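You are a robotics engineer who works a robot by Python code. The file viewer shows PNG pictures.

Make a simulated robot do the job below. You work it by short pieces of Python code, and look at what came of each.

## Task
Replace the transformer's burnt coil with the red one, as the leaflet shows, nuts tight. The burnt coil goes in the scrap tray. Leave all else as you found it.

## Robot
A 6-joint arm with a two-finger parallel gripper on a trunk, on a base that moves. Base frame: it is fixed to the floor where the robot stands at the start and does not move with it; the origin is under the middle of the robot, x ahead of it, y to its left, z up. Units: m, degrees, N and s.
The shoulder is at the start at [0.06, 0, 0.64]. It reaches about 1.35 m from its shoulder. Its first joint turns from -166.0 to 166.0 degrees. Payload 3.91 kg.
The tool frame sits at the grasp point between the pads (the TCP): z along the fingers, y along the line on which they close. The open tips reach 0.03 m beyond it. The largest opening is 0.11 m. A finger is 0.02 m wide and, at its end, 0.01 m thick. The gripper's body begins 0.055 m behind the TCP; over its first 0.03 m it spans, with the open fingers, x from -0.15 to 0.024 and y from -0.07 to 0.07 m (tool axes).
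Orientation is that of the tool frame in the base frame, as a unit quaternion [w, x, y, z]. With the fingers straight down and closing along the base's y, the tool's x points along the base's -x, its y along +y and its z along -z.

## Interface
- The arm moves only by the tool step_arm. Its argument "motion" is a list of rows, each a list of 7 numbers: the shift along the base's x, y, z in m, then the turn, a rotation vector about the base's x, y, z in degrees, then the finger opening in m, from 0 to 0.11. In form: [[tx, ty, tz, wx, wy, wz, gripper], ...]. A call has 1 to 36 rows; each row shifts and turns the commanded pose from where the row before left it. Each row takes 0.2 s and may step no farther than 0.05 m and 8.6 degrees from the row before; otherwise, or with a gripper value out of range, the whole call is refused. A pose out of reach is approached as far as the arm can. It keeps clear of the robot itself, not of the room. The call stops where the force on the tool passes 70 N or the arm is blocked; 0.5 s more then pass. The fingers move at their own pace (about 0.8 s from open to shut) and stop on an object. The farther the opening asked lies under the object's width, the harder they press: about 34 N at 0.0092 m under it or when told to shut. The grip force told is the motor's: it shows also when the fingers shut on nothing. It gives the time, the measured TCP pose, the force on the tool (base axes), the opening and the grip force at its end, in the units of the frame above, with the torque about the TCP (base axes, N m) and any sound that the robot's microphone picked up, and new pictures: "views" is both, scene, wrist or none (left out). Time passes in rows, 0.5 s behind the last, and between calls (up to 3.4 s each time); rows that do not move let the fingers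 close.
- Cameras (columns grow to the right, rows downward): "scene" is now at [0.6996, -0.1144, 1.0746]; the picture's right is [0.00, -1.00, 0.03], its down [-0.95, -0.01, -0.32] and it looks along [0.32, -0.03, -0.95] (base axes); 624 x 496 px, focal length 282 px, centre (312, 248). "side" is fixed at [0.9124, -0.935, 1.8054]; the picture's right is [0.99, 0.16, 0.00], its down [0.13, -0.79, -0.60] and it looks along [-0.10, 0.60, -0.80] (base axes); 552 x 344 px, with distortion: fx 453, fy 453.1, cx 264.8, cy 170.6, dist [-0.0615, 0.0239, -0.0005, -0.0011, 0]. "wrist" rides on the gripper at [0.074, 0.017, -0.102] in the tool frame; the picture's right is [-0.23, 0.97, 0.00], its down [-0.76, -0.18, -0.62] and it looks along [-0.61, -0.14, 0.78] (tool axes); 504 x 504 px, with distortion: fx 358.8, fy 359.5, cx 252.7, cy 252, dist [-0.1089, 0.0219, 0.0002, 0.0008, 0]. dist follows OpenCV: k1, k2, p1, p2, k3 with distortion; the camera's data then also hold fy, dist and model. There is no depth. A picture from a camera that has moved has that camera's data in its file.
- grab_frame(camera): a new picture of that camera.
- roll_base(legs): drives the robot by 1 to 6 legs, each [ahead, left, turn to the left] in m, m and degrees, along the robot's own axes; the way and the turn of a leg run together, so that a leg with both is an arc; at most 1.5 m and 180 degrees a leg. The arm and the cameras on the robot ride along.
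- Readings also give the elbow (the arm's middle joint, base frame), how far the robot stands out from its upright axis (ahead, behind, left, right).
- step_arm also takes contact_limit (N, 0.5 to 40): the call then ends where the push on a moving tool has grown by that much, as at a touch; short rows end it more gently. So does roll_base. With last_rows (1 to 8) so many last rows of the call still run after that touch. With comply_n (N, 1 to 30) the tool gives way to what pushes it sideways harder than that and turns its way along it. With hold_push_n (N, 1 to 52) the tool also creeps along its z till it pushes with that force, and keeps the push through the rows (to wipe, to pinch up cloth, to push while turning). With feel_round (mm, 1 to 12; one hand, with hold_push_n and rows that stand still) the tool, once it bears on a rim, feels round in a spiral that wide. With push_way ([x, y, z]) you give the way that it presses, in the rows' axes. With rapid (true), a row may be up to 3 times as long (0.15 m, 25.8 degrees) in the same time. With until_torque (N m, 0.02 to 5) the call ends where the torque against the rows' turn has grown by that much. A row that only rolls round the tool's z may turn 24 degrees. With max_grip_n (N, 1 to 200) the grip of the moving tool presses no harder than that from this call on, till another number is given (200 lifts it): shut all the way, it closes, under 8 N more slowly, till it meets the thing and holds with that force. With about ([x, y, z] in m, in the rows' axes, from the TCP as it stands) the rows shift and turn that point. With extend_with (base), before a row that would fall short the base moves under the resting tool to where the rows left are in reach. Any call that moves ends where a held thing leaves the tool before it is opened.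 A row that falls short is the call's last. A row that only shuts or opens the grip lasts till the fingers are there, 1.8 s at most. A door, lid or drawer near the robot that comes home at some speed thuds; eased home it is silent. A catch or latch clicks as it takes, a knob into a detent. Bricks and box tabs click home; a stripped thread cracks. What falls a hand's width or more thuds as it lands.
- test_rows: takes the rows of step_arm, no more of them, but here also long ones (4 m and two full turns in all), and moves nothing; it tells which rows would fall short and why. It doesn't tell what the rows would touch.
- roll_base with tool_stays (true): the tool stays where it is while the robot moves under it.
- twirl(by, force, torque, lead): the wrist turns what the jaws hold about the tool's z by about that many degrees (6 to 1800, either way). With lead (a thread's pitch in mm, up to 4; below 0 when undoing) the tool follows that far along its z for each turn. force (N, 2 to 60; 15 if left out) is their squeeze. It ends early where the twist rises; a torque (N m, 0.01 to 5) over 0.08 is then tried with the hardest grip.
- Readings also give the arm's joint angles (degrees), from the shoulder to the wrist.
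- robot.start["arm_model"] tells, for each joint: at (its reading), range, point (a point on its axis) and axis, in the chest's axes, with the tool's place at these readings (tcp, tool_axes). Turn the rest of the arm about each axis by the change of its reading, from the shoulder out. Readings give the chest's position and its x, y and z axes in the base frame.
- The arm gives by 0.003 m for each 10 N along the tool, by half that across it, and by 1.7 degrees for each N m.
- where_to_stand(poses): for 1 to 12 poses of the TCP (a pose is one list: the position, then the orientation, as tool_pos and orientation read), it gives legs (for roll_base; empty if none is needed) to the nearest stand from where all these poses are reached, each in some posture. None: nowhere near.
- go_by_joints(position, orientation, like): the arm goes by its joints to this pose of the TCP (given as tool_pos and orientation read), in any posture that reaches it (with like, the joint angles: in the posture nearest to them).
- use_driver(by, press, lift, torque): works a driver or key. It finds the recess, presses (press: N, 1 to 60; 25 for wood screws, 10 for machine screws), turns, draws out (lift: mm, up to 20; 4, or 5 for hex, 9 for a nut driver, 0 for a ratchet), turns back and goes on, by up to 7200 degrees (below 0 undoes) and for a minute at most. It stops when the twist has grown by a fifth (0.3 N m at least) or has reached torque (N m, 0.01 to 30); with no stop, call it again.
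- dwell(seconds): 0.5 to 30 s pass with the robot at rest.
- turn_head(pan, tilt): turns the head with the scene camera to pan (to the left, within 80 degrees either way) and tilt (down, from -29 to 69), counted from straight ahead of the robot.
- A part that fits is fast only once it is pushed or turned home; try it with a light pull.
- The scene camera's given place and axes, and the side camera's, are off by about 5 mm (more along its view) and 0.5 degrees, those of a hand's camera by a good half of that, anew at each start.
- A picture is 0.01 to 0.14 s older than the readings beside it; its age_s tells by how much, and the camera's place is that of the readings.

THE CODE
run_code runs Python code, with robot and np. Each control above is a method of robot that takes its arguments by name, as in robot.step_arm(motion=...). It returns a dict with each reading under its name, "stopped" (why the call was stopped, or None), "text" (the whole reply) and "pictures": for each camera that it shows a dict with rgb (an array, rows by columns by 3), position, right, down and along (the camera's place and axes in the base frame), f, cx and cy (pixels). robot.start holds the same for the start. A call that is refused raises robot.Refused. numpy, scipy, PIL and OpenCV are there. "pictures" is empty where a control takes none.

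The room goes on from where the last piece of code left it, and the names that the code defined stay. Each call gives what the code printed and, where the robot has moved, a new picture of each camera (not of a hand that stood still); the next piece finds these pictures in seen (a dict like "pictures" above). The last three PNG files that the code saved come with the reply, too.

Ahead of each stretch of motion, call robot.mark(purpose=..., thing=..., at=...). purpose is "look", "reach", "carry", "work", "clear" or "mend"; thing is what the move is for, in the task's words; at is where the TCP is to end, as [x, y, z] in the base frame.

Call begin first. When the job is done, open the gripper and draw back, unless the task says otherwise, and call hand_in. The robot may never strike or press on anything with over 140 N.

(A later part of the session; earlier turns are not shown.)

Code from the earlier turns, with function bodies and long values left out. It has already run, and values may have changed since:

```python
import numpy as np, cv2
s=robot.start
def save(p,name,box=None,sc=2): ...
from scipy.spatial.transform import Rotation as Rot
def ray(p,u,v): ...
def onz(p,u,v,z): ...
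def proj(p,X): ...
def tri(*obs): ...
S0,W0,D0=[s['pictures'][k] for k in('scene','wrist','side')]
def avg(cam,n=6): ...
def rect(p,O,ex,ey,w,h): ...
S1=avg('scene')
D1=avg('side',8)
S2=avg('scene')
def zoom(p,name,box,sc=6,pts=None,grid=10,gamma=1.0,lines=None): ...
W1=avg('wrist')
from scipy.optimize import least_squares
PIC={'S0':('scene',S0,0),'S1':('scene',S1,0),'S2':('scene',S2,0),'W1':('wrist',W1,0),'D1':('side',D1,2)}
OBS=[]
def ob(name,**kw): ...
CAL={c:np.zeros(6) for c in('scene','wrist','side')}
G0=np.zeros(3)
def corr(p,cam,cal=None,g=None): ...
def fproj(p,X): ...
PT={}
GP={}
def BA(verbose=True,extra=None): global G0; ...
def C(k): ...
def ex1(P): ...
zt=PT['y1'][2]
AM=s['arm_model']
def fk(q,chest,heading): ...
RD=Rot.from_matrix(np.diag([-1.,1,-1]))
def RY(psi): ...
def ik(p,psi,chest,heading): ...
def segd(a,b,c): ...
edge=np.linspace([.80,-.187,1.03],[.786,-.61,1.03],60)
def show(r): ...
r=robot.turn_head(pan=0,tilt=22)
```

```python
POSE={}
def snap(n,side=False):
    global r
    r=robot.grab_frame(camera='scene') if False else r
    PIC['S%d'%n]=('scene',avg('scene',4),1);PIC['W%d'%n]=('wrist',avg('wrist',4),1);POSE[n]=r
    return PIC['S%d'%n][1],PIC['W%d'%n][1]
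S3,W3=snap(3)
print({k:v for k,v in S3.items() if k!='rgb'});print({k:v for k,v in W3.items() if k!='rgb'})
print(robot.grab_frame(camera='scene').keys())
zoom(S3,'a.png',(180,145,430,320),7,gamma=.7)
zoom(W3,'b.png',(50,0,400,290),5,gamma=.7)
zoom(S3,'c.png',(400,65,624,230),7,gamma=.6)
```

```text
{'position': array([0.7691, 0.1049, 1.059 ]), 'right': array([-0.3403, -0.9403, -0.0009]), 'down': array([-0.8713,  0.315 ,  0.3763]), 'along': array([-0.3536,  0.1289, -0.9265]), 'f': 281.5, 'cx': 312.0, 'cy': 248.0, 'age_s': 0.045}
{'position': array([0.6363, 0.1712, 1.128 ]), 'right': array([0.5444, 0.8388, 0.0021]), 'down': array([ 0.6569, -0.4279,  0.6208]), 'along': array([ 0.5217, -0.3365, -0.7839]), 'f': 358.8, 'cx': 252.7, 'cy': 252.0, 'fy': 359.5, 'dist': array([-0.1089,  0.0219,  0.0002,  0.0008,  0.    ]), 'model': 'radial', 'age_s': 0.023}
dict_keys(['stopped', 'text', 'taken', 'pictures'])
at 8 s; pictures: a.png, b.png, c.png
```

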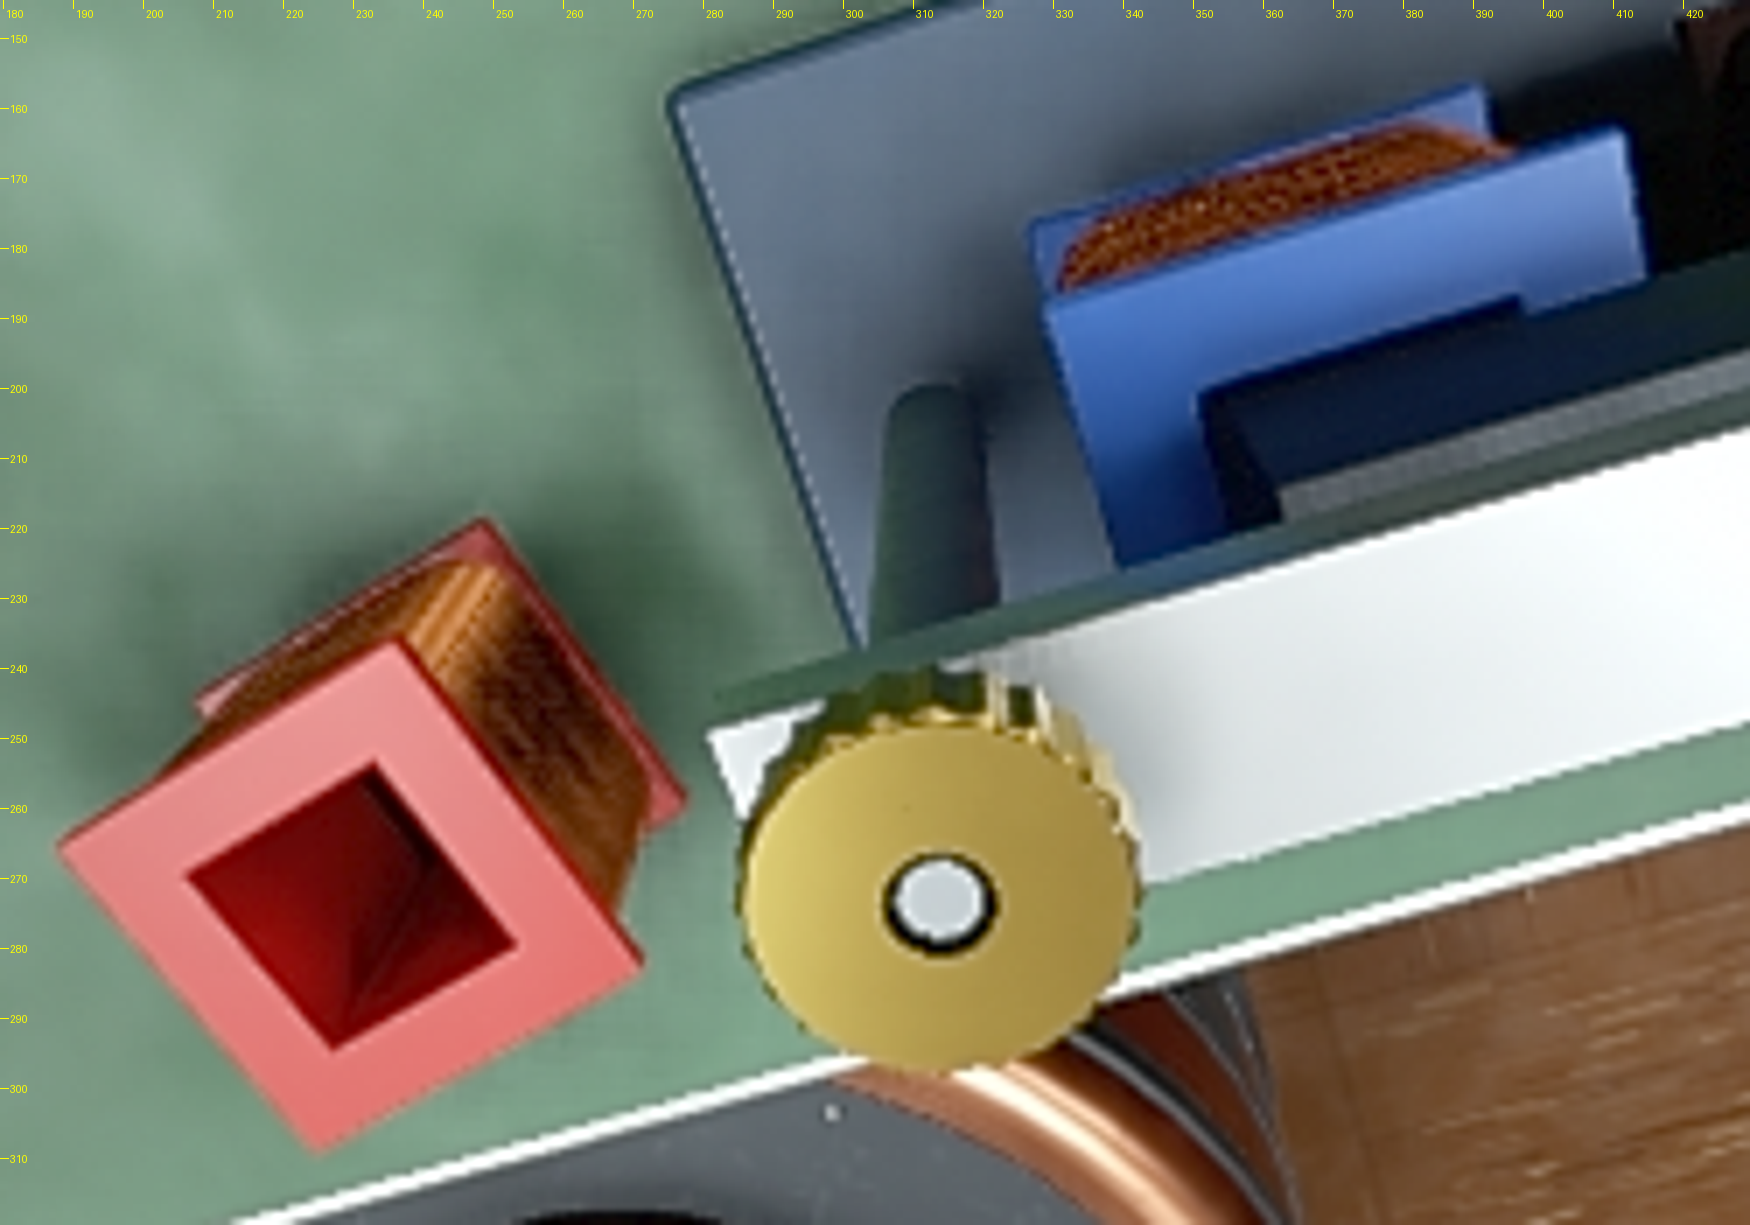

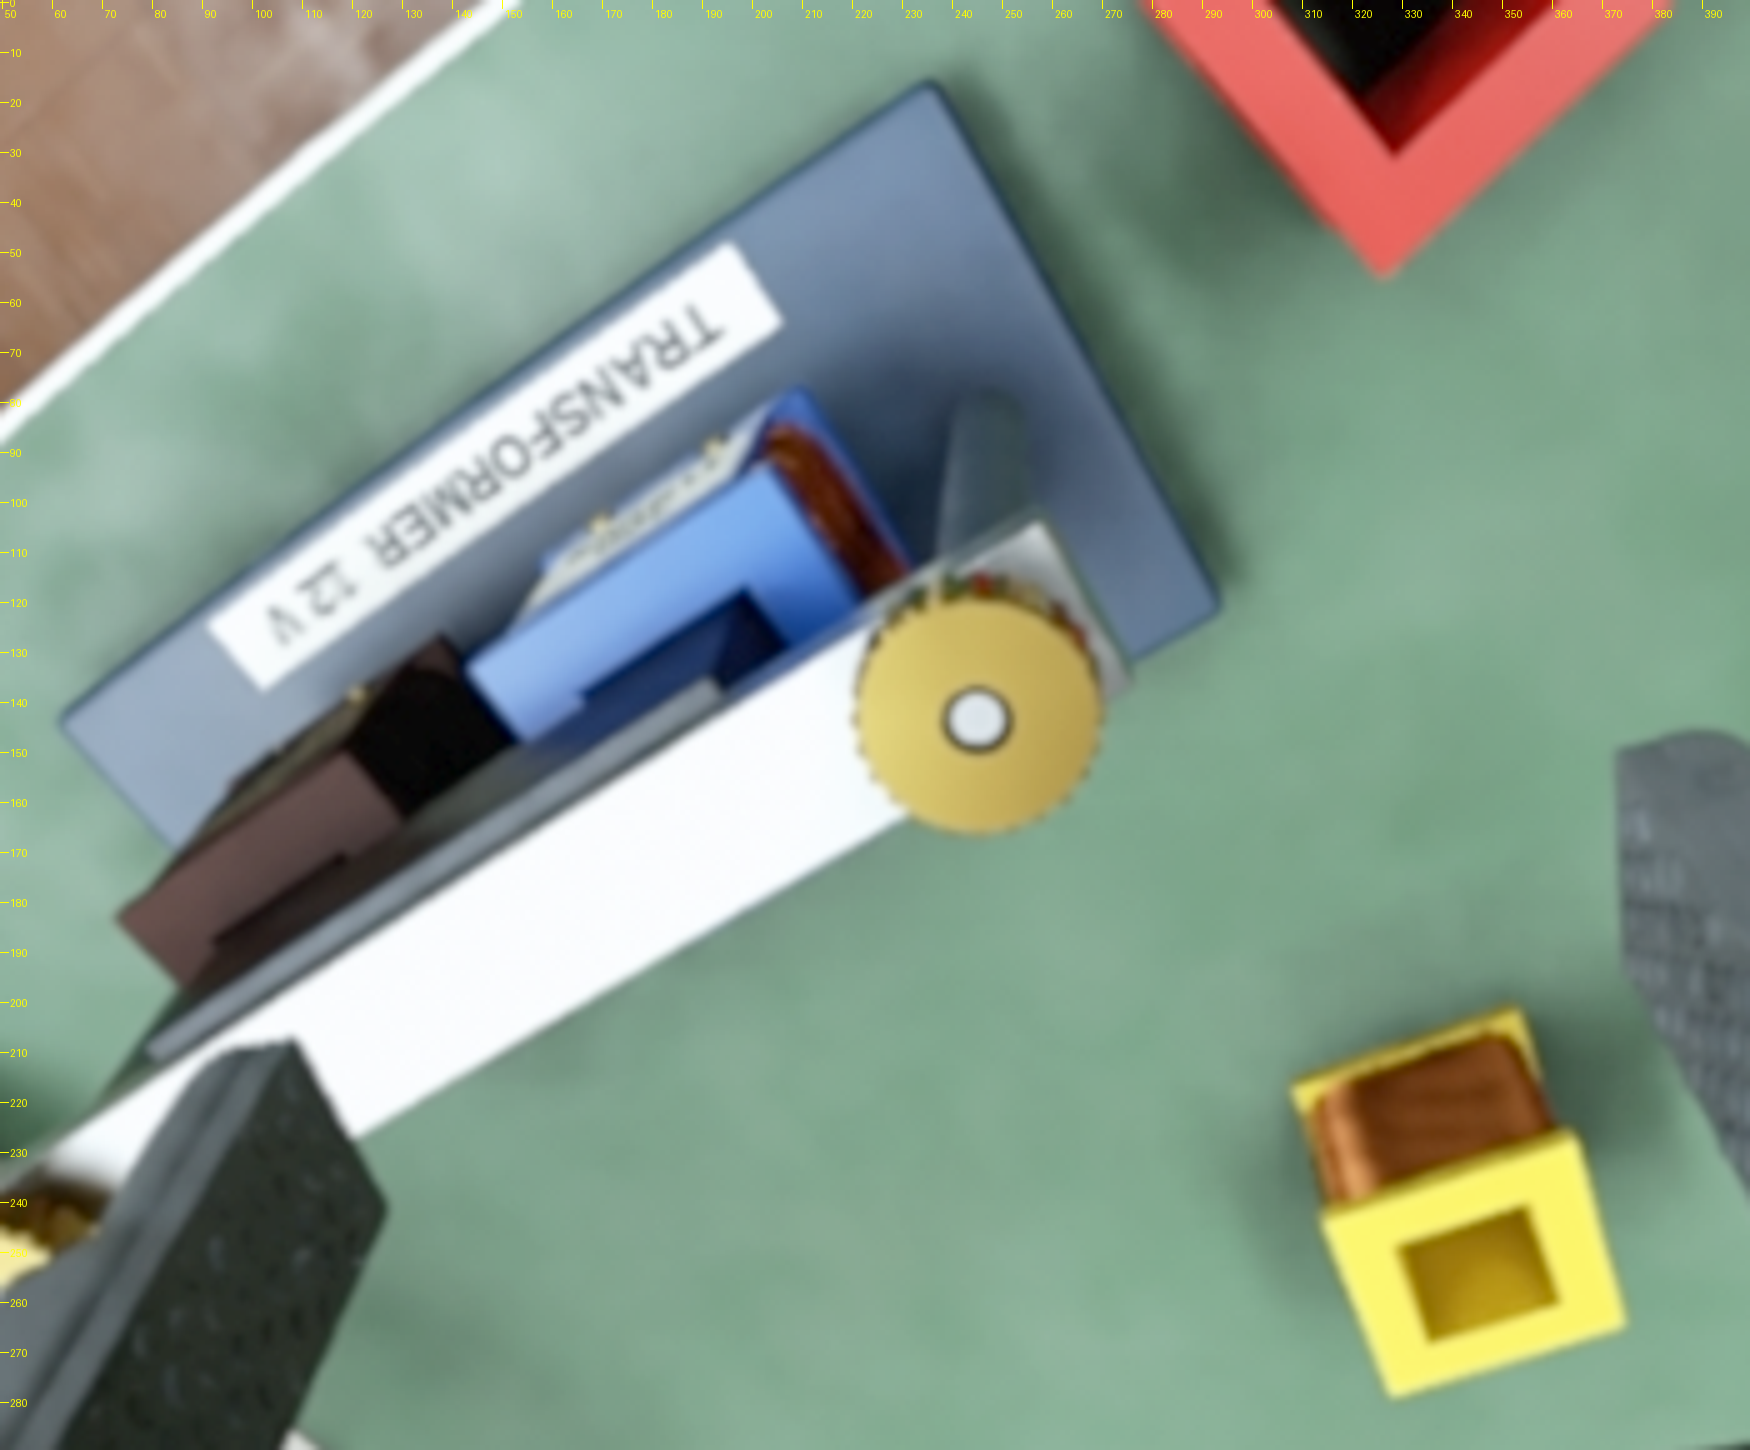

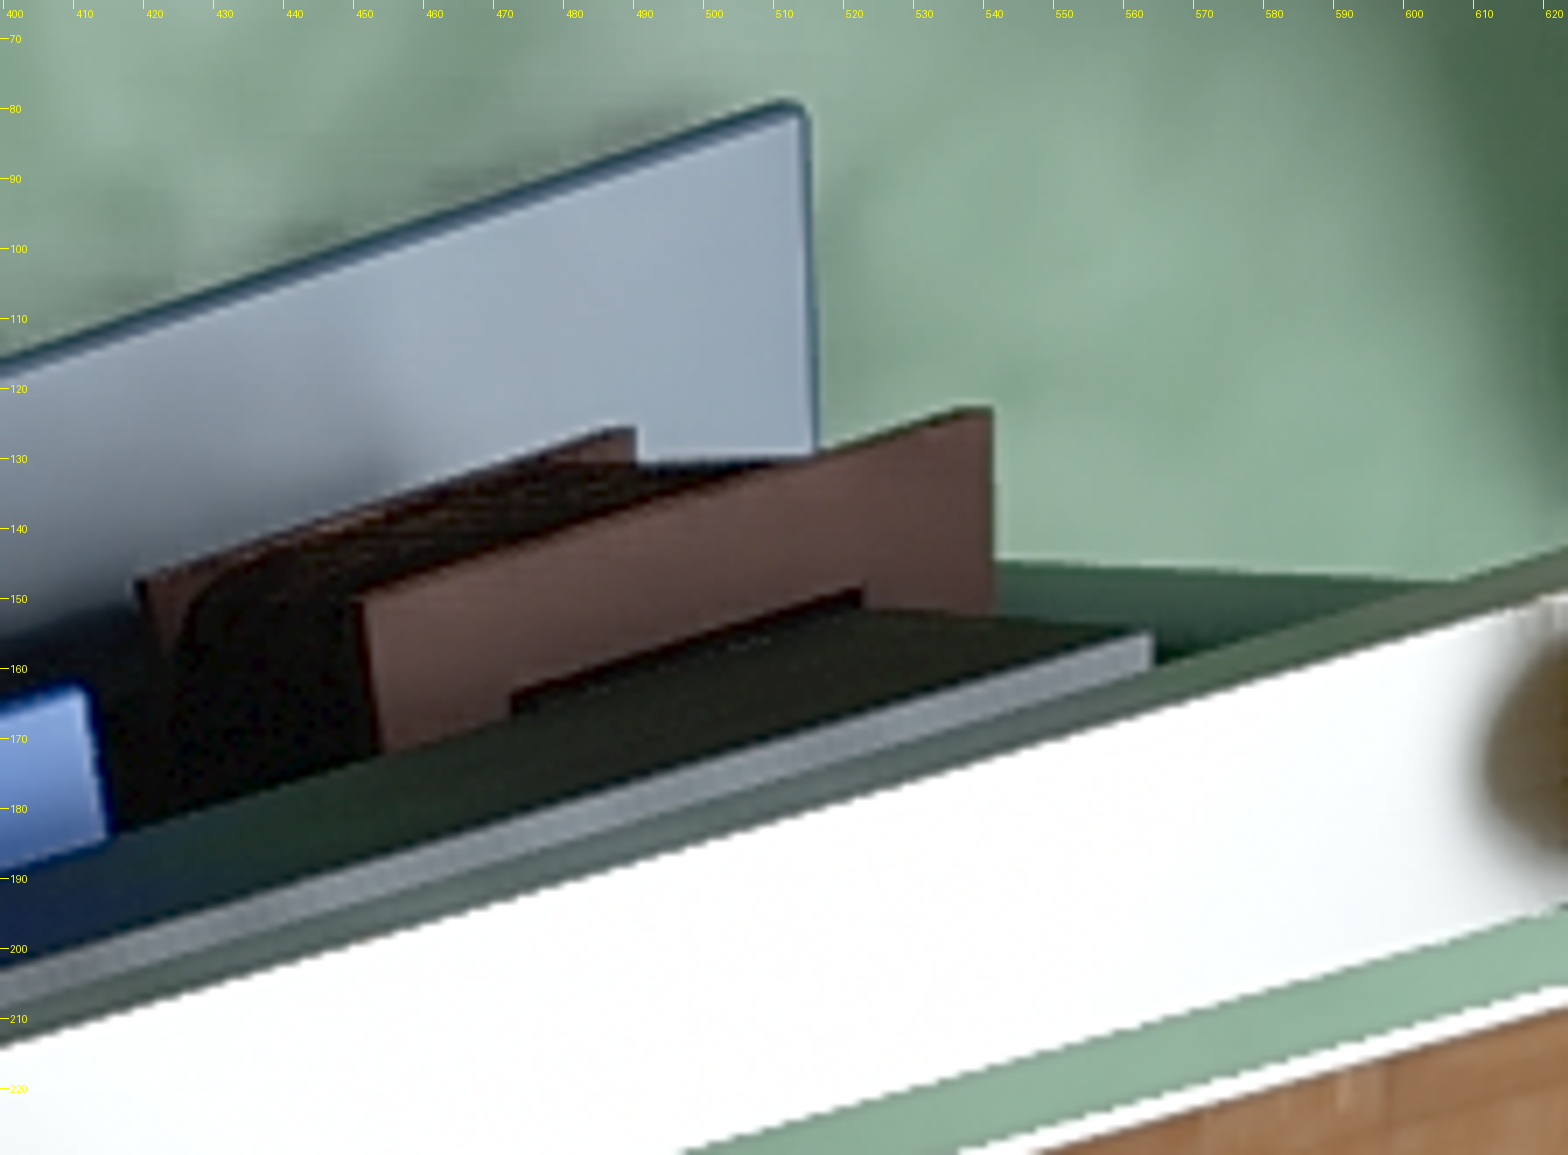

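```python
ob('nutL',S3=(313.8,273.5,.4),W3=(245.1,143.6,.4))
ob('lab_rf',W3=(90.6,124.6));ob('lab_rb',W3=(102,137.8));ob('lab_lf',W3=(195.5,47.6));ob('lab_lb',W3=(206.5,63.9))
ob('burnt_fr',W3=(72.3,183));ob('burnt_br',S3=(541.4,122.6));ob('burnt_bl',S3=(451.3,150.3))
ob('burnt_fl',W3=(118.7,149.8),S2=(380.3,245.8),S0=(82,387.3))
ob('blue_fr',W3=(142.7,133.2));ob('blue_br',S3=(411.5,162.8))
ob('blue_bl',S3=(329,189,.8),S2=(300.7,183.7));ob('blue_fl',W3=(202.3,91.8),S2=(298.3,243))
ob('bar_bl',S3=(280.3,249.6),W3=(275.7,136.5,1))
ob('y1',W3=(364.8,226.5,1));ob('y2',W3=(374.8,264.5));ob('y3',W3=(327.7,279.2));ob('y4',W3=(313.7,243,1))
ob('red_bl',S2=(234.8,226,1),S3=(187.6,265.8),W3=(326.2,55.8))
ob('red_fl',S2=(240,267),S3=(225,309.8));ob('red_fr',S2=(269.5,260),S3=(271.4,282.4))
ob('redh_bl',S2=(242,233),S3=(206.2,269.6),W3=(328.5,31.3));ob('redh_br',S2=(258.3,227.3),S3=(233,253.2));ob('redh_fr',S2=(261.5,251.3),S3=(253.4,279.3));ob('redh_fl',S2=(245,256),S3=(227,294.8))
ob('yoke_fl',W3=(191.3,134.8),S2=(286.5,226.5));ob('yoke_fr',W3=(78.5,209,1),S2=(426.7,226.4),S0=(120.3,373.6));ob('yoke_br',S3=(564.3,154.8),S0=(133,319.5))
def ex2(P):
    return ex1(P)+[(P[k][2]-P['y1'][2])/.0003 for k in P if k.startswith('red')]+[(P[k][2]-P['burnt_fr'][2])/.0003 for k in('burnt_fl','blue_fl','blue_bl')]+[(P[k][2]-P['bar_fr'][2])/.0003 for k in('bar_bl','bar_br')]+[(P[k][2]-P['yoke_fr'][2])/.0003 for k in('yoke_fl','yoke_br')]
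BA(extra=ex2)
zoom(S3,'a.png',(0,360,160,496),8,gamma=.7)
zoom(S3,'b.png',(470,360,624,496),8,gamma=.6)
zoom(W3,'c.png',(0,130,504,360),4,gamma=.6,grid=20)
```

```text
scene [-1.8 -5.7  6.3] [ 0.83  0.46 -0.29] sd [0.9 1.5 0.8]
wrist [7.2 5.6 2.7] [-0.37 -0.07  0.37] sd [1.2 1.5 1.6]
side [ 1.2  0.9 -0.4] [-0.48  0.09 -0.22] sd [3.4 3.8 7. ]
G0 [-0.0011 -0.0019  0.0023] cost 487.786045944498 107
bar_bl [0.7243 0.1405 0.9069] [1.6 1.2 1.8]
bar_br [ 0.7157 -0.0664  0.9069] [1.6 1.4 1.8]
bar_fr [ 0.6919 -0.0654  0.9069] [1.6 1.4 1.8]
blue_bl [0.7393 0.1044 0.8624] [1.6 1.2 2. ]
blue_br [0.737  0.0497 0.8626] [1.6 1.1 2. ]
blue_fl [0.6832 0.1076 0.8622] [1.8 1.2 2. ]
blue_fr [0.6813 0.0515 0.8625] [1.8 1.1 2. ]
burnt_bl [0.736  0.0241 0.8626] [1.6 1.1 2. ]
burnt_br [ 0.7335 -0.0315  0.8623] [1.6 1.3 2. ]
burnt_fl [0.6804 0.0257 0.8623] [1.7 1.2 2. ]
burnt_fr [ 0.6783 -0.0298  0.8623] [1.7 1.3 1.9]
lab_lb [0.6775 0.1052 0.7765] [1.9 1.3 2.5]
lab_lf [0.6611 0.1053 0.7764] [2.  1.3 2.5]
lab_rb [ 0.6721 -0.0261  0.7766] [1.9 1.4 2.5]
lab_rf [ 0.6556 -0.0257  0.7765] [1.9 1.4 2.5]
leafBL [ 0.6573 -0.1856  0.7677] [2.  2.2 2.9]
leafBR [ 0.6478 -0.6077  0.7681] [2.9 4.6 2.9]
leafFoot [ 0.8487 -0.1921  0.7675] [2.  2.2 2.9]
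leafTR [ 0.7953 -0.6134  1.0289] [2.4 4.2 1.8]
nutL [0.7122 0.1255 0.9237] [1.7 1.1 1.6]
nutR [ 0.7042 -0.05    0.9243] [1.6 1.3 1.6]
plug [0.8746 0.2116 0.772 ] [2.6 3.9 4.3]
red_bl [0.7088 0.2034 0.8224] [2.3 2.1 2.3]
red_fl [0.6557 0.2335 0.822 ] [2.2 2.1 2.3]
red_fr [0.6674 0.1808 0.822 ] [2.2 1.7 2.3]
redh_bl [0.6996 0.2117 0.8225] [2.  3.4 2.3]
redh_br [0.7064 0.2011 0.822 ] [1.8 1.8 2.3]
redh_fl [0.6701 0.2244 0.822 ] [2.1 2.  2.3]
redh_fr [0.6766 0.1948 0.822 ] [2.  1.8 2.3]
y1 [0.89   0.1545 0.8221] [1.9 1.5 2.3]
y2 [0.9454 0.1457 0.8219] [2.  1.4 2.3]
y3 [0.9353 0.0906 0.822 ] [2.  1.3 2.3]
y4 [0.8799 0.0992 0.8219] [1.9 1.4 2.3]
yoke_br [ 0.7205 -0.017   0.8966] [1.6 1.2 1.8]
yoke_fl [0.6962 0.0931 0.8965] [1.7 1.2 1.8]
yoke_fr [ 0.6914 -0.0162  0.8966] [1.7 1.2 1.8]
bad ('burnt_fr', 'W1', 367.5, 208, 0.6) [1.0406 0.9548]
bad ('y1', 'W3', 364.8, 226.5, 1) [-1.8085  1.6278]
bad ('y4', 'W3', 313.7, 243, 1) [-1.4975  1.6696]
bad ('red_bl', 'S2', 234.8, 226, 1) [21.7546 -0.8475]
bad ('red_bl', 'S3', 187.6, 265.8, 0.6) [ 41.8193 -13.8458]
bad ('red_bl', 'W3', 326.2, 55.8, 0.6) [  1.978  -18.1041]
bad ('red_fr', 'S2', 269.5, 260, 0.6) [ 0.2682 -1.6592]
bad ('redh_bl', 'S2', 242, 233, 0.6) [ 9.8035 -0.3295]
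bad ('redh_bl', 'S3', 206.2, 269.6, 0.6) [19.1948 -5.6531]
bad ('redh_bl', 'W3', 328.5, 31.3, 0.6) [  3.9287 -11.2099]
at 8 s; pictures: a.png, b.png
```

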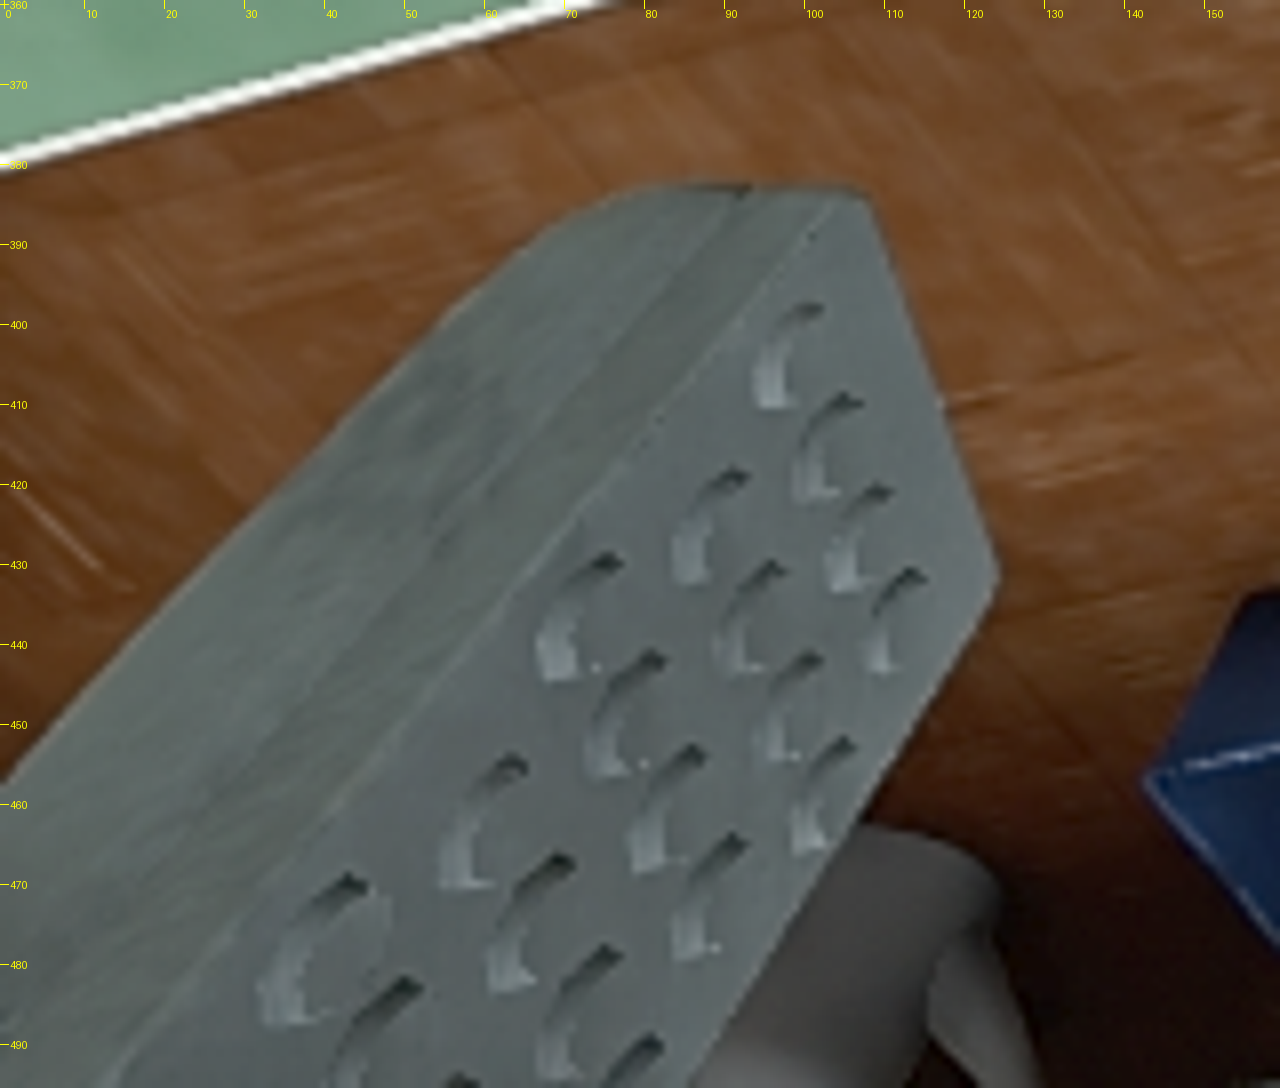

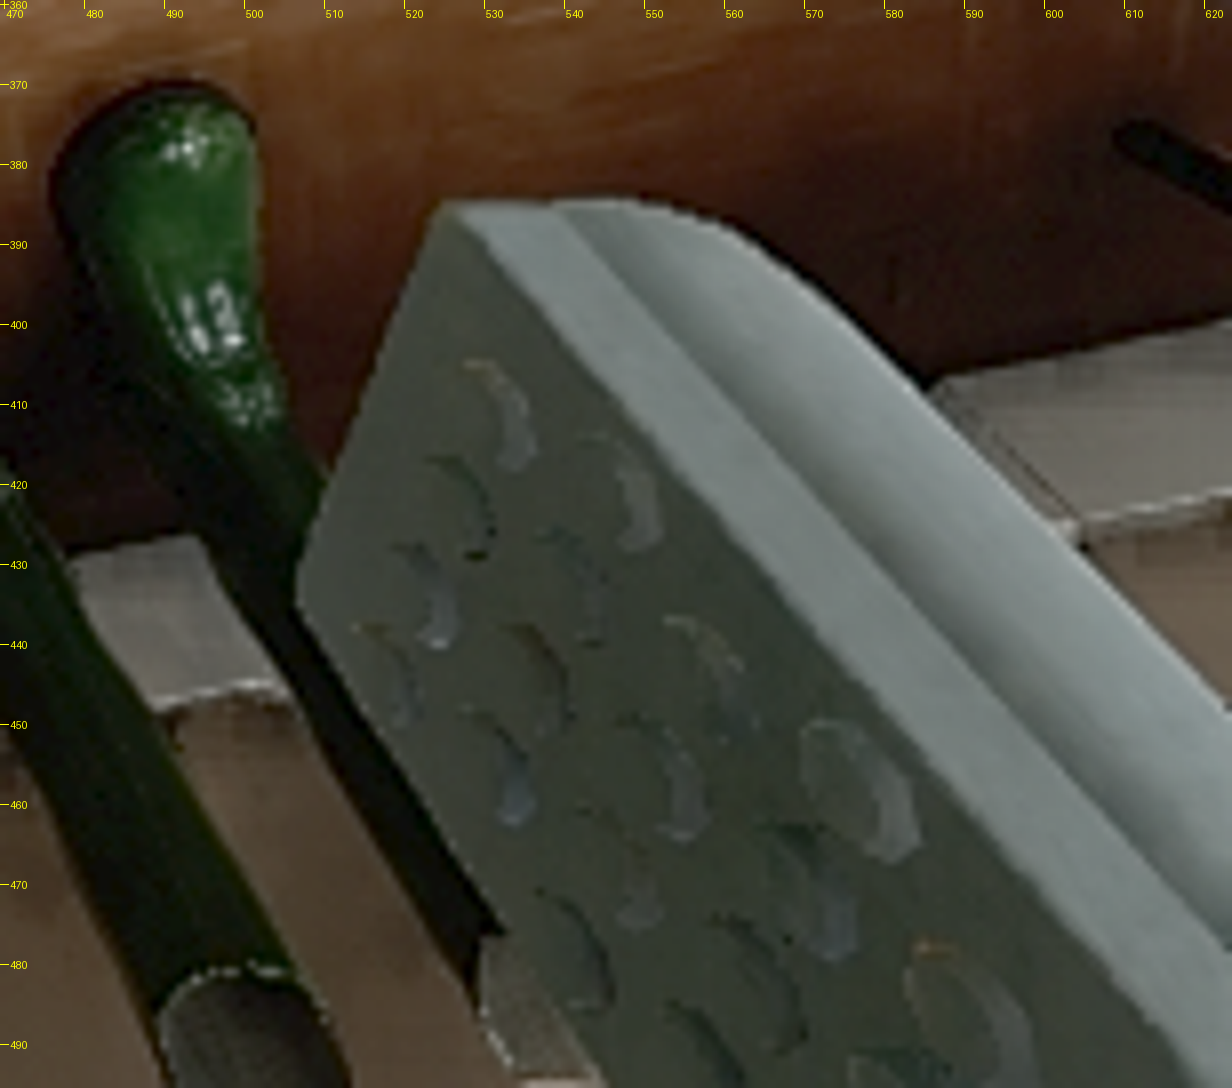

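```python
OBS[:]=[o for o in OBS if not(o[0] in('red_bl','redh_bl') and o[1]=='W3')]
ob('red_br',W3=(326.2,55.8),S3=(236,236.3,.8));ob('redh_br',W3=(328.5,31.3))
ob('f_mp',S3=(107.5,383),W3=(373.5,194,1));ob('f_pp',S3=(125,432),W3=(372.3,149));ob('f_mm',S3=(524.5,384.4),W3=(127.3,241.3));ob('f_pm',S3=(505.6,433.5),W3=(108.5,207))
def Rq(q): return Rot.from_quat([q[1],q[2],q[3],q[0]])
def intool(X,n): return Rq(POSE[n]['orientation']).inv().apply(np.array(X)-POSE[n]['tool_pos'])
R3=Rq(POSE[3]['orientation']).as_matrix();p3=np.array(POSE[3]['tool_pos'])
def ex3(P):
    F={k:(P['f_'+k]-p3)@R3 for k in('mp','pp','mm','pm')};m=np.mean(list(F.values()),0)
    return ex2(P)+[m[0]/.0003,m[1]/.0003]+[(F[k][2]-m[2])/.0003 for k in F]+[(abs(F[k][1])-.0549)/.0005 for k in F]
BA(extra=ex3)
for k in('mp','pp','mm','pm'):print(k,intool(PT['f_'+k],3))
z=PT['nutL'][2]
print('nut dia',np.linalg.norm(onz(C('S3'),284.5,273,z)-onz(C('S3'),342.7,273,z)),'hole',np.linalg.norm(onz(C('S3'),305.5,273.5,z)-onz(C('S3'),322,273.5,z)))
for dz in (0,.002,.010,.012,.014,.016,.018): print(dz,fproj(C('S2'),PT['nutL']+[0,-.015,-dz]),fproj(C('W1'),PT['nutR']+[-.015,0,-dz]))
```

```text
scene [-1.3  0.9  4.1] [ 0.16  0.02 -0.33] sd [0.4 0.6 0.7]
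wrist [ 5.7  2.  -1. ] [-0.07 -0.01  0.08] sd [0.5 0.8 0.7]
side [-0.6 -0.3  8.7] [-0.25 -0.17  0.16] sd [3.3 3.7 6.5]
G0 [0.0015 0.0018 0.0022] cost 30.514259410302266 116
bar_bl [0.7171 0.1439 0.9097] [0.5 0.4 1.4]
bar_br [ 0.7095 -0.0628  0.9096] [0.5 0.9 1.4]
bar_fr [ 0.686  -0.0619  0.9096] [0.5 0.9 1.4]
blue_bl [0.732  0.1079 0.8653] [0.6 0.6 1.5]
blue_br [0.7298 0.0528 0.8655] [0.5 0.6 1.5]
blue_fl [0.6761 0.1103 0.8652] [0.6 0.5 1.5]
blue_fr [0.6746 0.0545 0.8654] [0.5 0.6 1.5]
burnt_bl [0.7289 0.0272 0.8655] [0.5 0.6 1.5]
burnt_br [ 0.7265 -0.028   0.8653] [0.5 0.8 1.5]
burnt_fl [0.6738 0.029  0.8652] [0.5 0.6 1.5]
burnt_fr [ 0.6719 -0.0263  0.8653] [0.6 0.8 1.5]
f_mm [0.6905 0.0746 0.9996] [0.4 0.3 1. ]
f_mp [0.7282 0.1783 1.    ] [0.4 0.3 1. ]
f_pm [0.6727 0.0811 0.9997] [0.4 0.3 1. ]
f_pp [0.7099 0.1853 0.9997] [0.3 0.3 1. ]
lab_lb [0.6698 0.1076 0.781 ] [0.7 0.6 1.9]
lab_lf [0.6536 0.1078 0.781 ] [0.7 0.6 1.9]
lab_rb [ 0.665  -0.0224  0.7811] [0.7 0.9 1.9]
lab_rf [ 0.6487 -0.0219  0.7811] [0.7 0.9 1.9]
leafBL [ 0.6509 -0.1805  0.77  ] [1.1 1.6 2.3]
leafBR [ 0.6381 -0.5986  0.77  ] [2.1 3.9 2.4]
leafFoot [ 0.8401 -0.1862  0.7697] [1.4 1.6 2.5]
leafTR [ 0.7868 -0.6062  1.0267] [1.7 3.7 1.4]
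nutL [0.705  0.1285 0.9266] [0.4 0.3 1.2]
nutR [ 0.6983 -0.0467  0.9266] [0.5 0.8 1.2]
plug [0.8667 0.2184 0.7713] [2.1 3.7 3.9]
red_bl [0.7006 0.2528 0.8219] [0.8 1.  1.7]
red_br [0.7123 0.1982 0.822 ] [0.6 0.7 1.7]
red_fl [0.6458 0.2417 0.8219] [0.9 1.  1.7]
red_fr [0.6579 0.1873 0.8219] [0.9 0.8 1.7]
redh_bl [0.6913 0.2385 0.8219] [0.8 1.  1.7]
redh_br [0.6978 0.2078 0.8219] [0.6 0.7 1.7]
redh_fl [0.6606 0.2323 0.8219] [0.9 1.  1.7]
redh_fr [0.6674 0.2016 0.8219] [0.8 0.8 1.7]
y1 [0.882  0.1591 0.8219] [1.2 0.9 1.7]
y2 [0.9368 0.1496 0.8219] [1.3 0.8 1.7]
y3 [0.9268 0.0947 0.822 ] [1.3 0.8 1.7]
y4 [0.872  0.1037 0.8219] [1.1 0.9 1.7]
yoke_br [ 0.7138 -0.0142  0.8996] [0.5 0.7 1.3]
yoke_fl [0.6892 0.0959 0.8994] [0.5 0.5 1.3]
yoke_fr [ 0.6852 -0.0131  0.8995] [0.5 0.7 1.3]
bad ('burnt_fr', 'W1', 367.5, 208, 0.6) [1.0197 0.9262]
mp [-0.0098  0.055   0.0259]
pp [0.0097 0.0554 0.0262]
mm [-0.0095 -0.0553  0.0263]
pm [ 0.0095 -0.0552  0.0262]
nut dia 0.02978404208586136 hole 0.008450172623602826
0 [246.3152 204.6776] [362.4409 269.2434]
0.002 [248.2761 205.0125] [361.8262 267.514 ]
0.01 [255.8356 206.3034] [359.4295 260.7853]
0.012 [257.6575 206.6145] [358.8454 259.1489]
0.014 [259.4533 206.9212] [358.267  257.5303]
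0.016 [261.2236 207.2235] [357.6945 255.9293]
0.018 [262.969  207.5216] [357.1277 254.3455]
at 8 s; pictures: none, as the robot has not moved
```

```python
def cur(): return np.array(r['tool_pos'],float),Rq(r['orientation'])
def psi_of(R): 
    m=R.as_matrix();return np.degrees(np.arctan2(-m[1,0],-m[0,0]))
GRIP=0.11
def plan(wps,psi=None,grip=None,v=0.04,rad=0.03,turn=(0,1),gspan=(0,.7),acc=0.012,R1=None):
    p0,R0=cur();P=[p0]+[np.array(w,float) for w in wps]
    pts=[P[0]]
    for i in range(1,len(P)-1):
        a,b=P[i]-P[i-1],P[i+1]-P[i];la,lb=np.linalg.norm(a),np.linalg.norm(b);rr=rad[i-1] if np.ndim(rad) else rad;d=min(rr,la*(.9 if i==1 else .5),lb*(.9 if i==len(P)-2 else .5))
        A,B=P[i]-a/la*d,P[i]+b/lb*d
        pts+=[(1-t)**2*A+2*t*(1-t)*P[i]+t*t*B for t in np.linspace(0,1,15)]
    pts=np.array(pts+[P[-1]]);S=np.r_[0,np.cumsum(np.linalg.norm(np.diff(pts,axis=0),axis=1))];L=S[-1]
    if R1 is None and psi is not None: R1=RY(psi)
    w=np.degrees((R1*R0.inv()).as_rotvec()) if R1 is not None else np.zeros(3)
    g1=GRIP if grip is None else grip
    for n in range(1,37):
        k=np.arange(n)+.5;sp=np.minimum(v,acc*np.minimum(k,n-k))
        if sp.sum()<L: continue
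        u=np.r_[0,np.cumsum(sp)]/sp.sum();a=np.clip((u-turn[0])/(turn[1]-turn[0]),0,1)
        if np.diff(a).max()*np.linalg.norm(w)<=8.5: break
    else: raise ValueError('too long')
    X=np.stack([np.interp(u*L,S,pts[:,j]) for j in range(3)],1)
    g=GRIP+(g1-GRIP)*np.clip((u[1:]-gspan[0])/(gspan[1]-gspan[0]),0,1)
    return np.c_[np.diff(X,axis=0),np.outer(np.diff(a),w),np.clip(g,0,.11)].tolist()
def run(rows,**kw):
    global r,GRIP
    r=robot.step_arm(motion=rows,**kw);GRIP=rows[-1][6];show(r);return r
def go(wps,psi=None,grip=None,kw={},**k): return run(plan(wps,psi,grip,**k),**kw)
def setgrip(g,**kw): return run([[0,0,0,0,0,0,g]],**kw)
NL=np.array([0.7050,0.1285,0.9395])
robot.mark(purpose='reach',thing='left nut',at=NL.tolist())
go([NL],psi=-20,grip=0.042,v=.025,gspan=(0,.6))
S4,W4=snap(4)
zoom(S4,'a.png',(190,330,440,496),6,pts=fproj(C('S4'),PT['nutL']),gamma=.7)
zoom(W4,'b.png',(150,120,380,320),6,pts=fproj(C('W4'),PT['nutL']),gamma=.7)
```

```text
{'stopped': None, 'time_s': 10.0, 'tool_pos': [0.7059, 0.1303, 0.9402], 'orientation': [-0.002, 0.173, 0.985, 0.001], 'ft_force': [0.4, 0.3, 0.8], 'moment': [-0.03, 0.0, 0.03], 'finger_gap': 0.042, 'finger_force': 0.0, 'joint angles': [12.3, -6.9, 0.0, 111.0, 0.0, 76.1, -12.3]}
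  > joints allow a turn about the tool's z of: [180.0, -160.0]
at 10 s; pictures: scene, wrist, side, a.png, b.png
```

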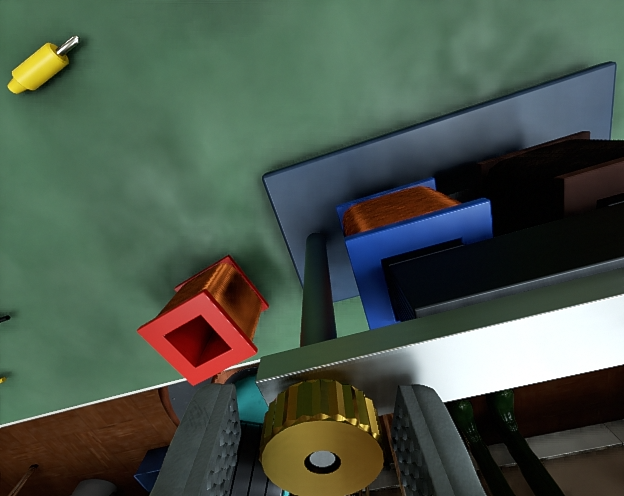

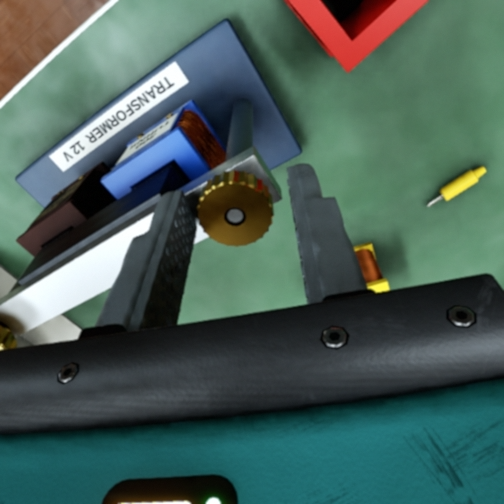

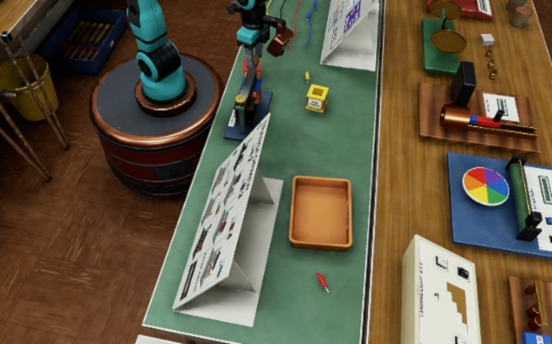

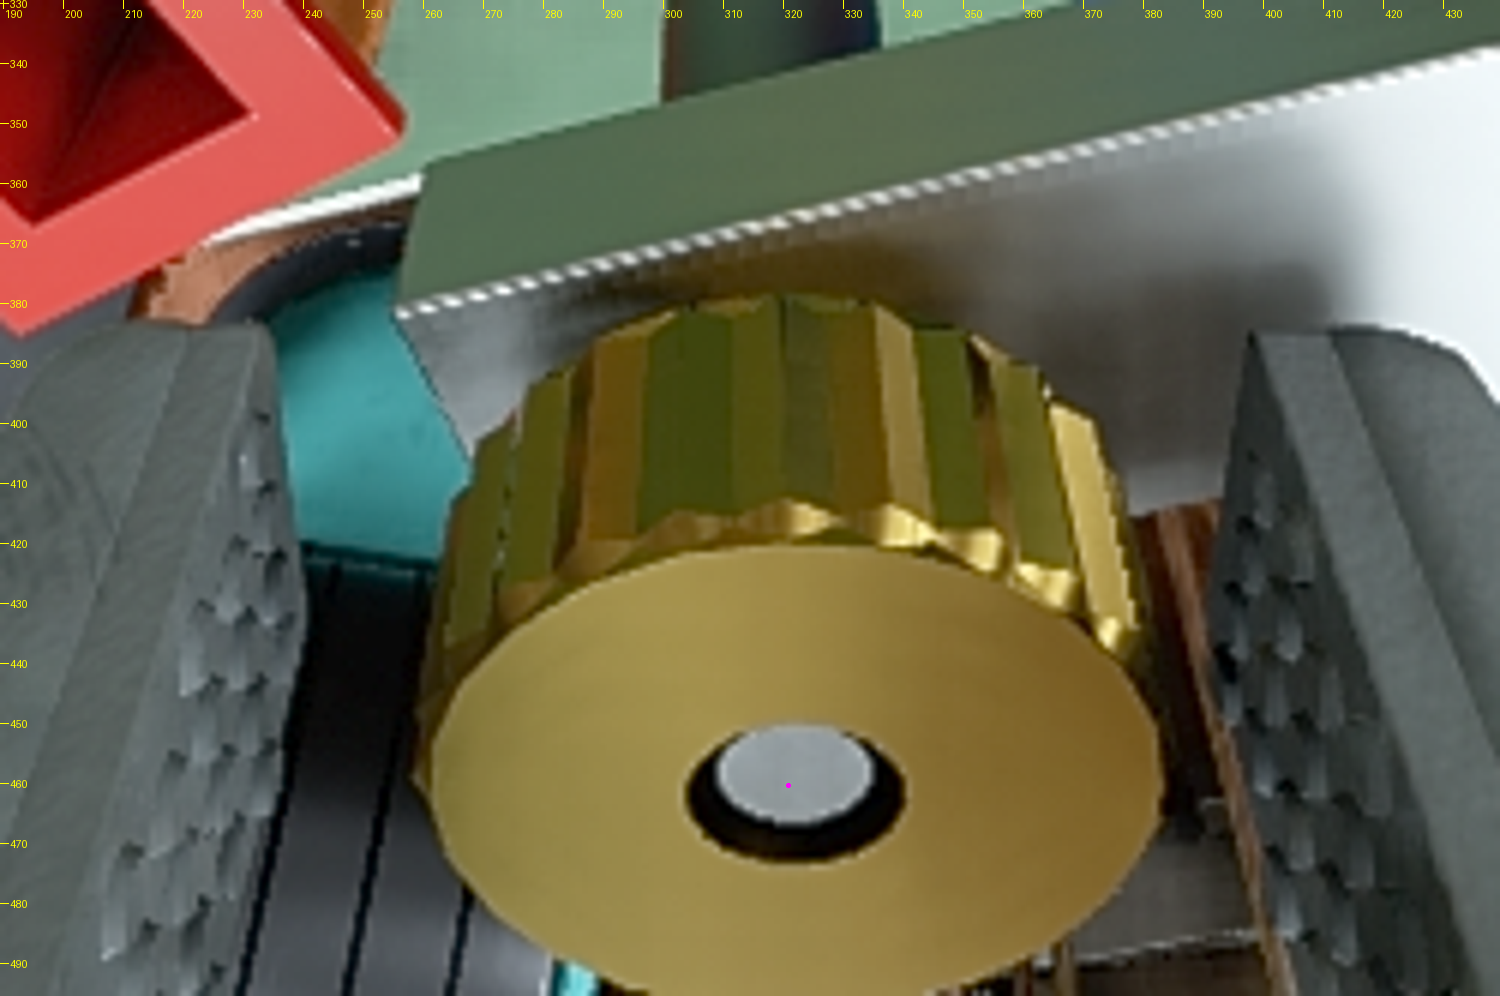

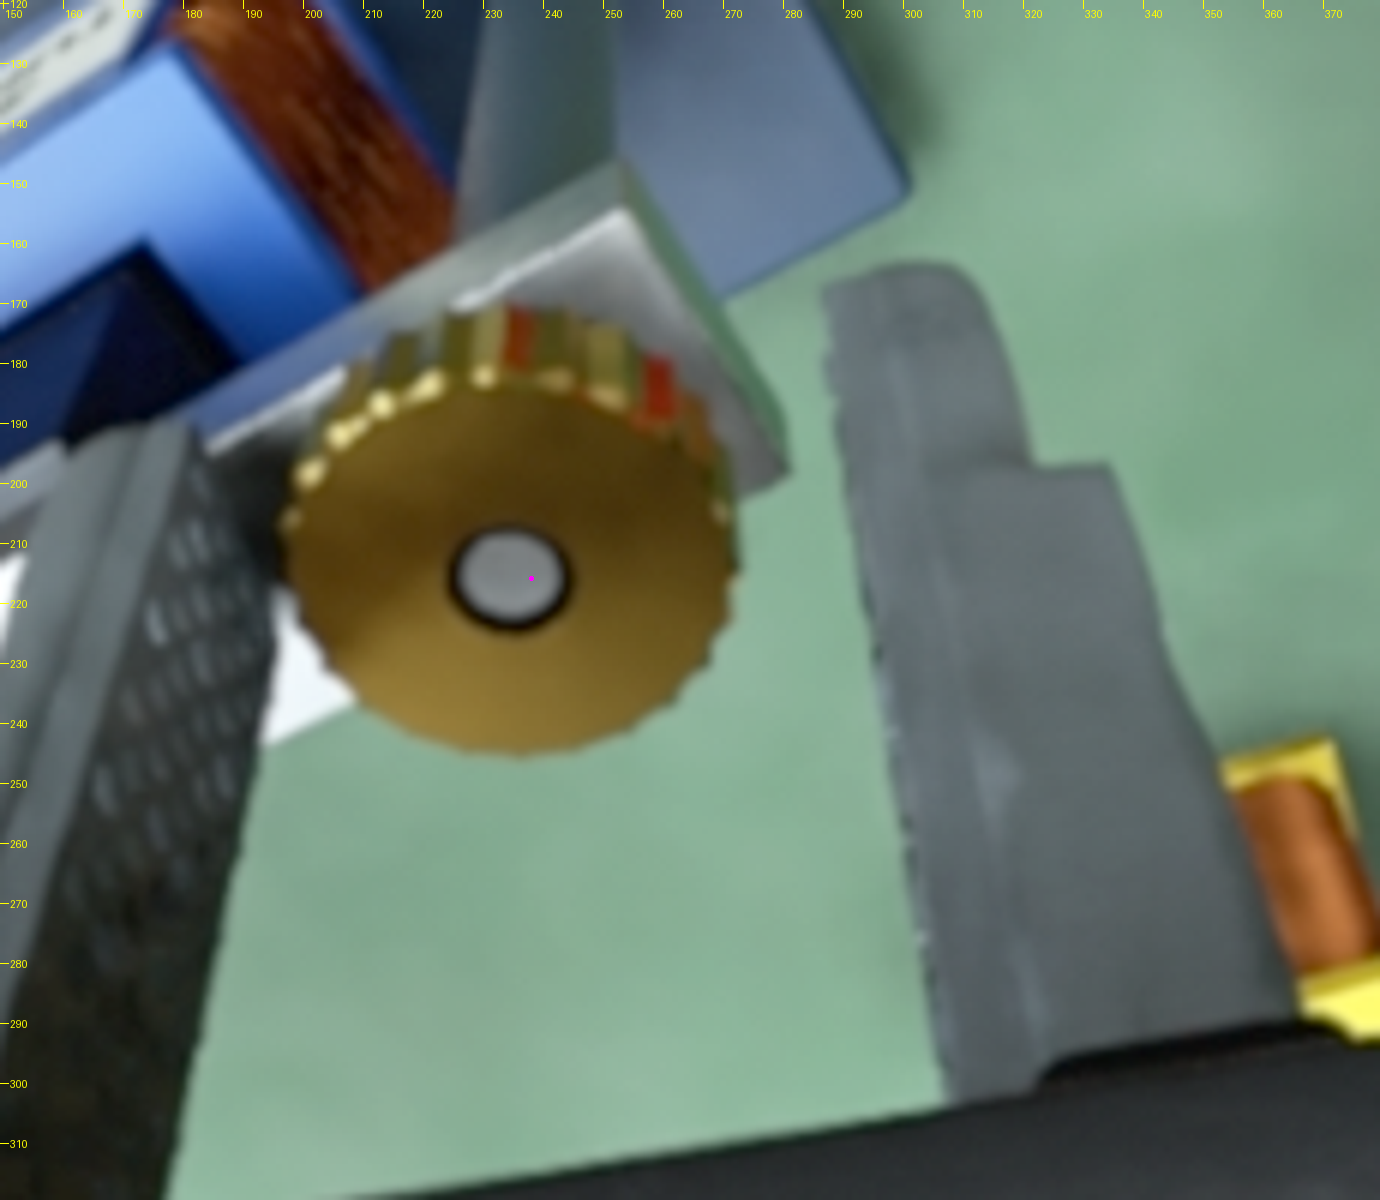

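```python
X=tri((C('S4'),322,461.8),(C('W4'),234.7,216));print(X,intool(X[0],4))
p4,R4=cur()
for sx in(-1,1):
  for sy in(-1,1):
    F=p4+R4.apply([sx*.0096,sy*.021,.0262]);print(sx,sy,fproj(C('S4'),F),fproj(C('W4'),F))
for n in(3,4):
  for c in 'SW':
    p=PIC[c+str(n)][1];Rr=Rq(POSE[n]['orientation']);print(n,c,intool(p['position'],n),Rr.inv().apply(p['along']),Rr.inv().apply(p['right']))
zoom(S4,'a.png',(120,130,624,400),3,pts=[fproj(C('S4'),PT[k]) for k in PT if k[0] in 'rby'],gamma=.7,grid=20)
zoom(W4,'b.png',(0,0,450,300),4,pts=[fproj(C('W4'),PT[k]) for k in PT if k[0] in 'rbylp'],gamma=.7,grid=20)
```

```text
(array([0.7044, 0.1279, 0.9268]), [0.0005, 0.0005]) [ 0.0005 -0.0028  0.0134]
-1 -1 [392.3192 385.4441] [202.7056 226.8573]
-1 1 [232.9897 384.5084] [297.5367 208.1321]
1 -1 [384.8736 435.0193] [188.2296 189.1131]
1 1 [239.545  434.1782] [289.9388 167.2738]
3 S [-0.0732 -0.0002 -0.0331] [0.3764 0.0014 0.9265] [ 0.0015 -1.      0.0009]
3 W [ 0.0742  0.0172 -0.1021] [-0.6049 -0.1398  0.7839] [-0.2279  0.9737 -0.0021]
4 S [-0.0731 -0.0008 -0.0327] [ 0.3749 -0.0001  0.927 ] [-0.0004 -1.      0.    ]
4 W [ 0.0748  0.0153 -0.1014] [-0.607  -0.1414  0.782 ] [-0.2265  0.974   0.0003]
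at 10 s; pictures: a.png, b.png
```

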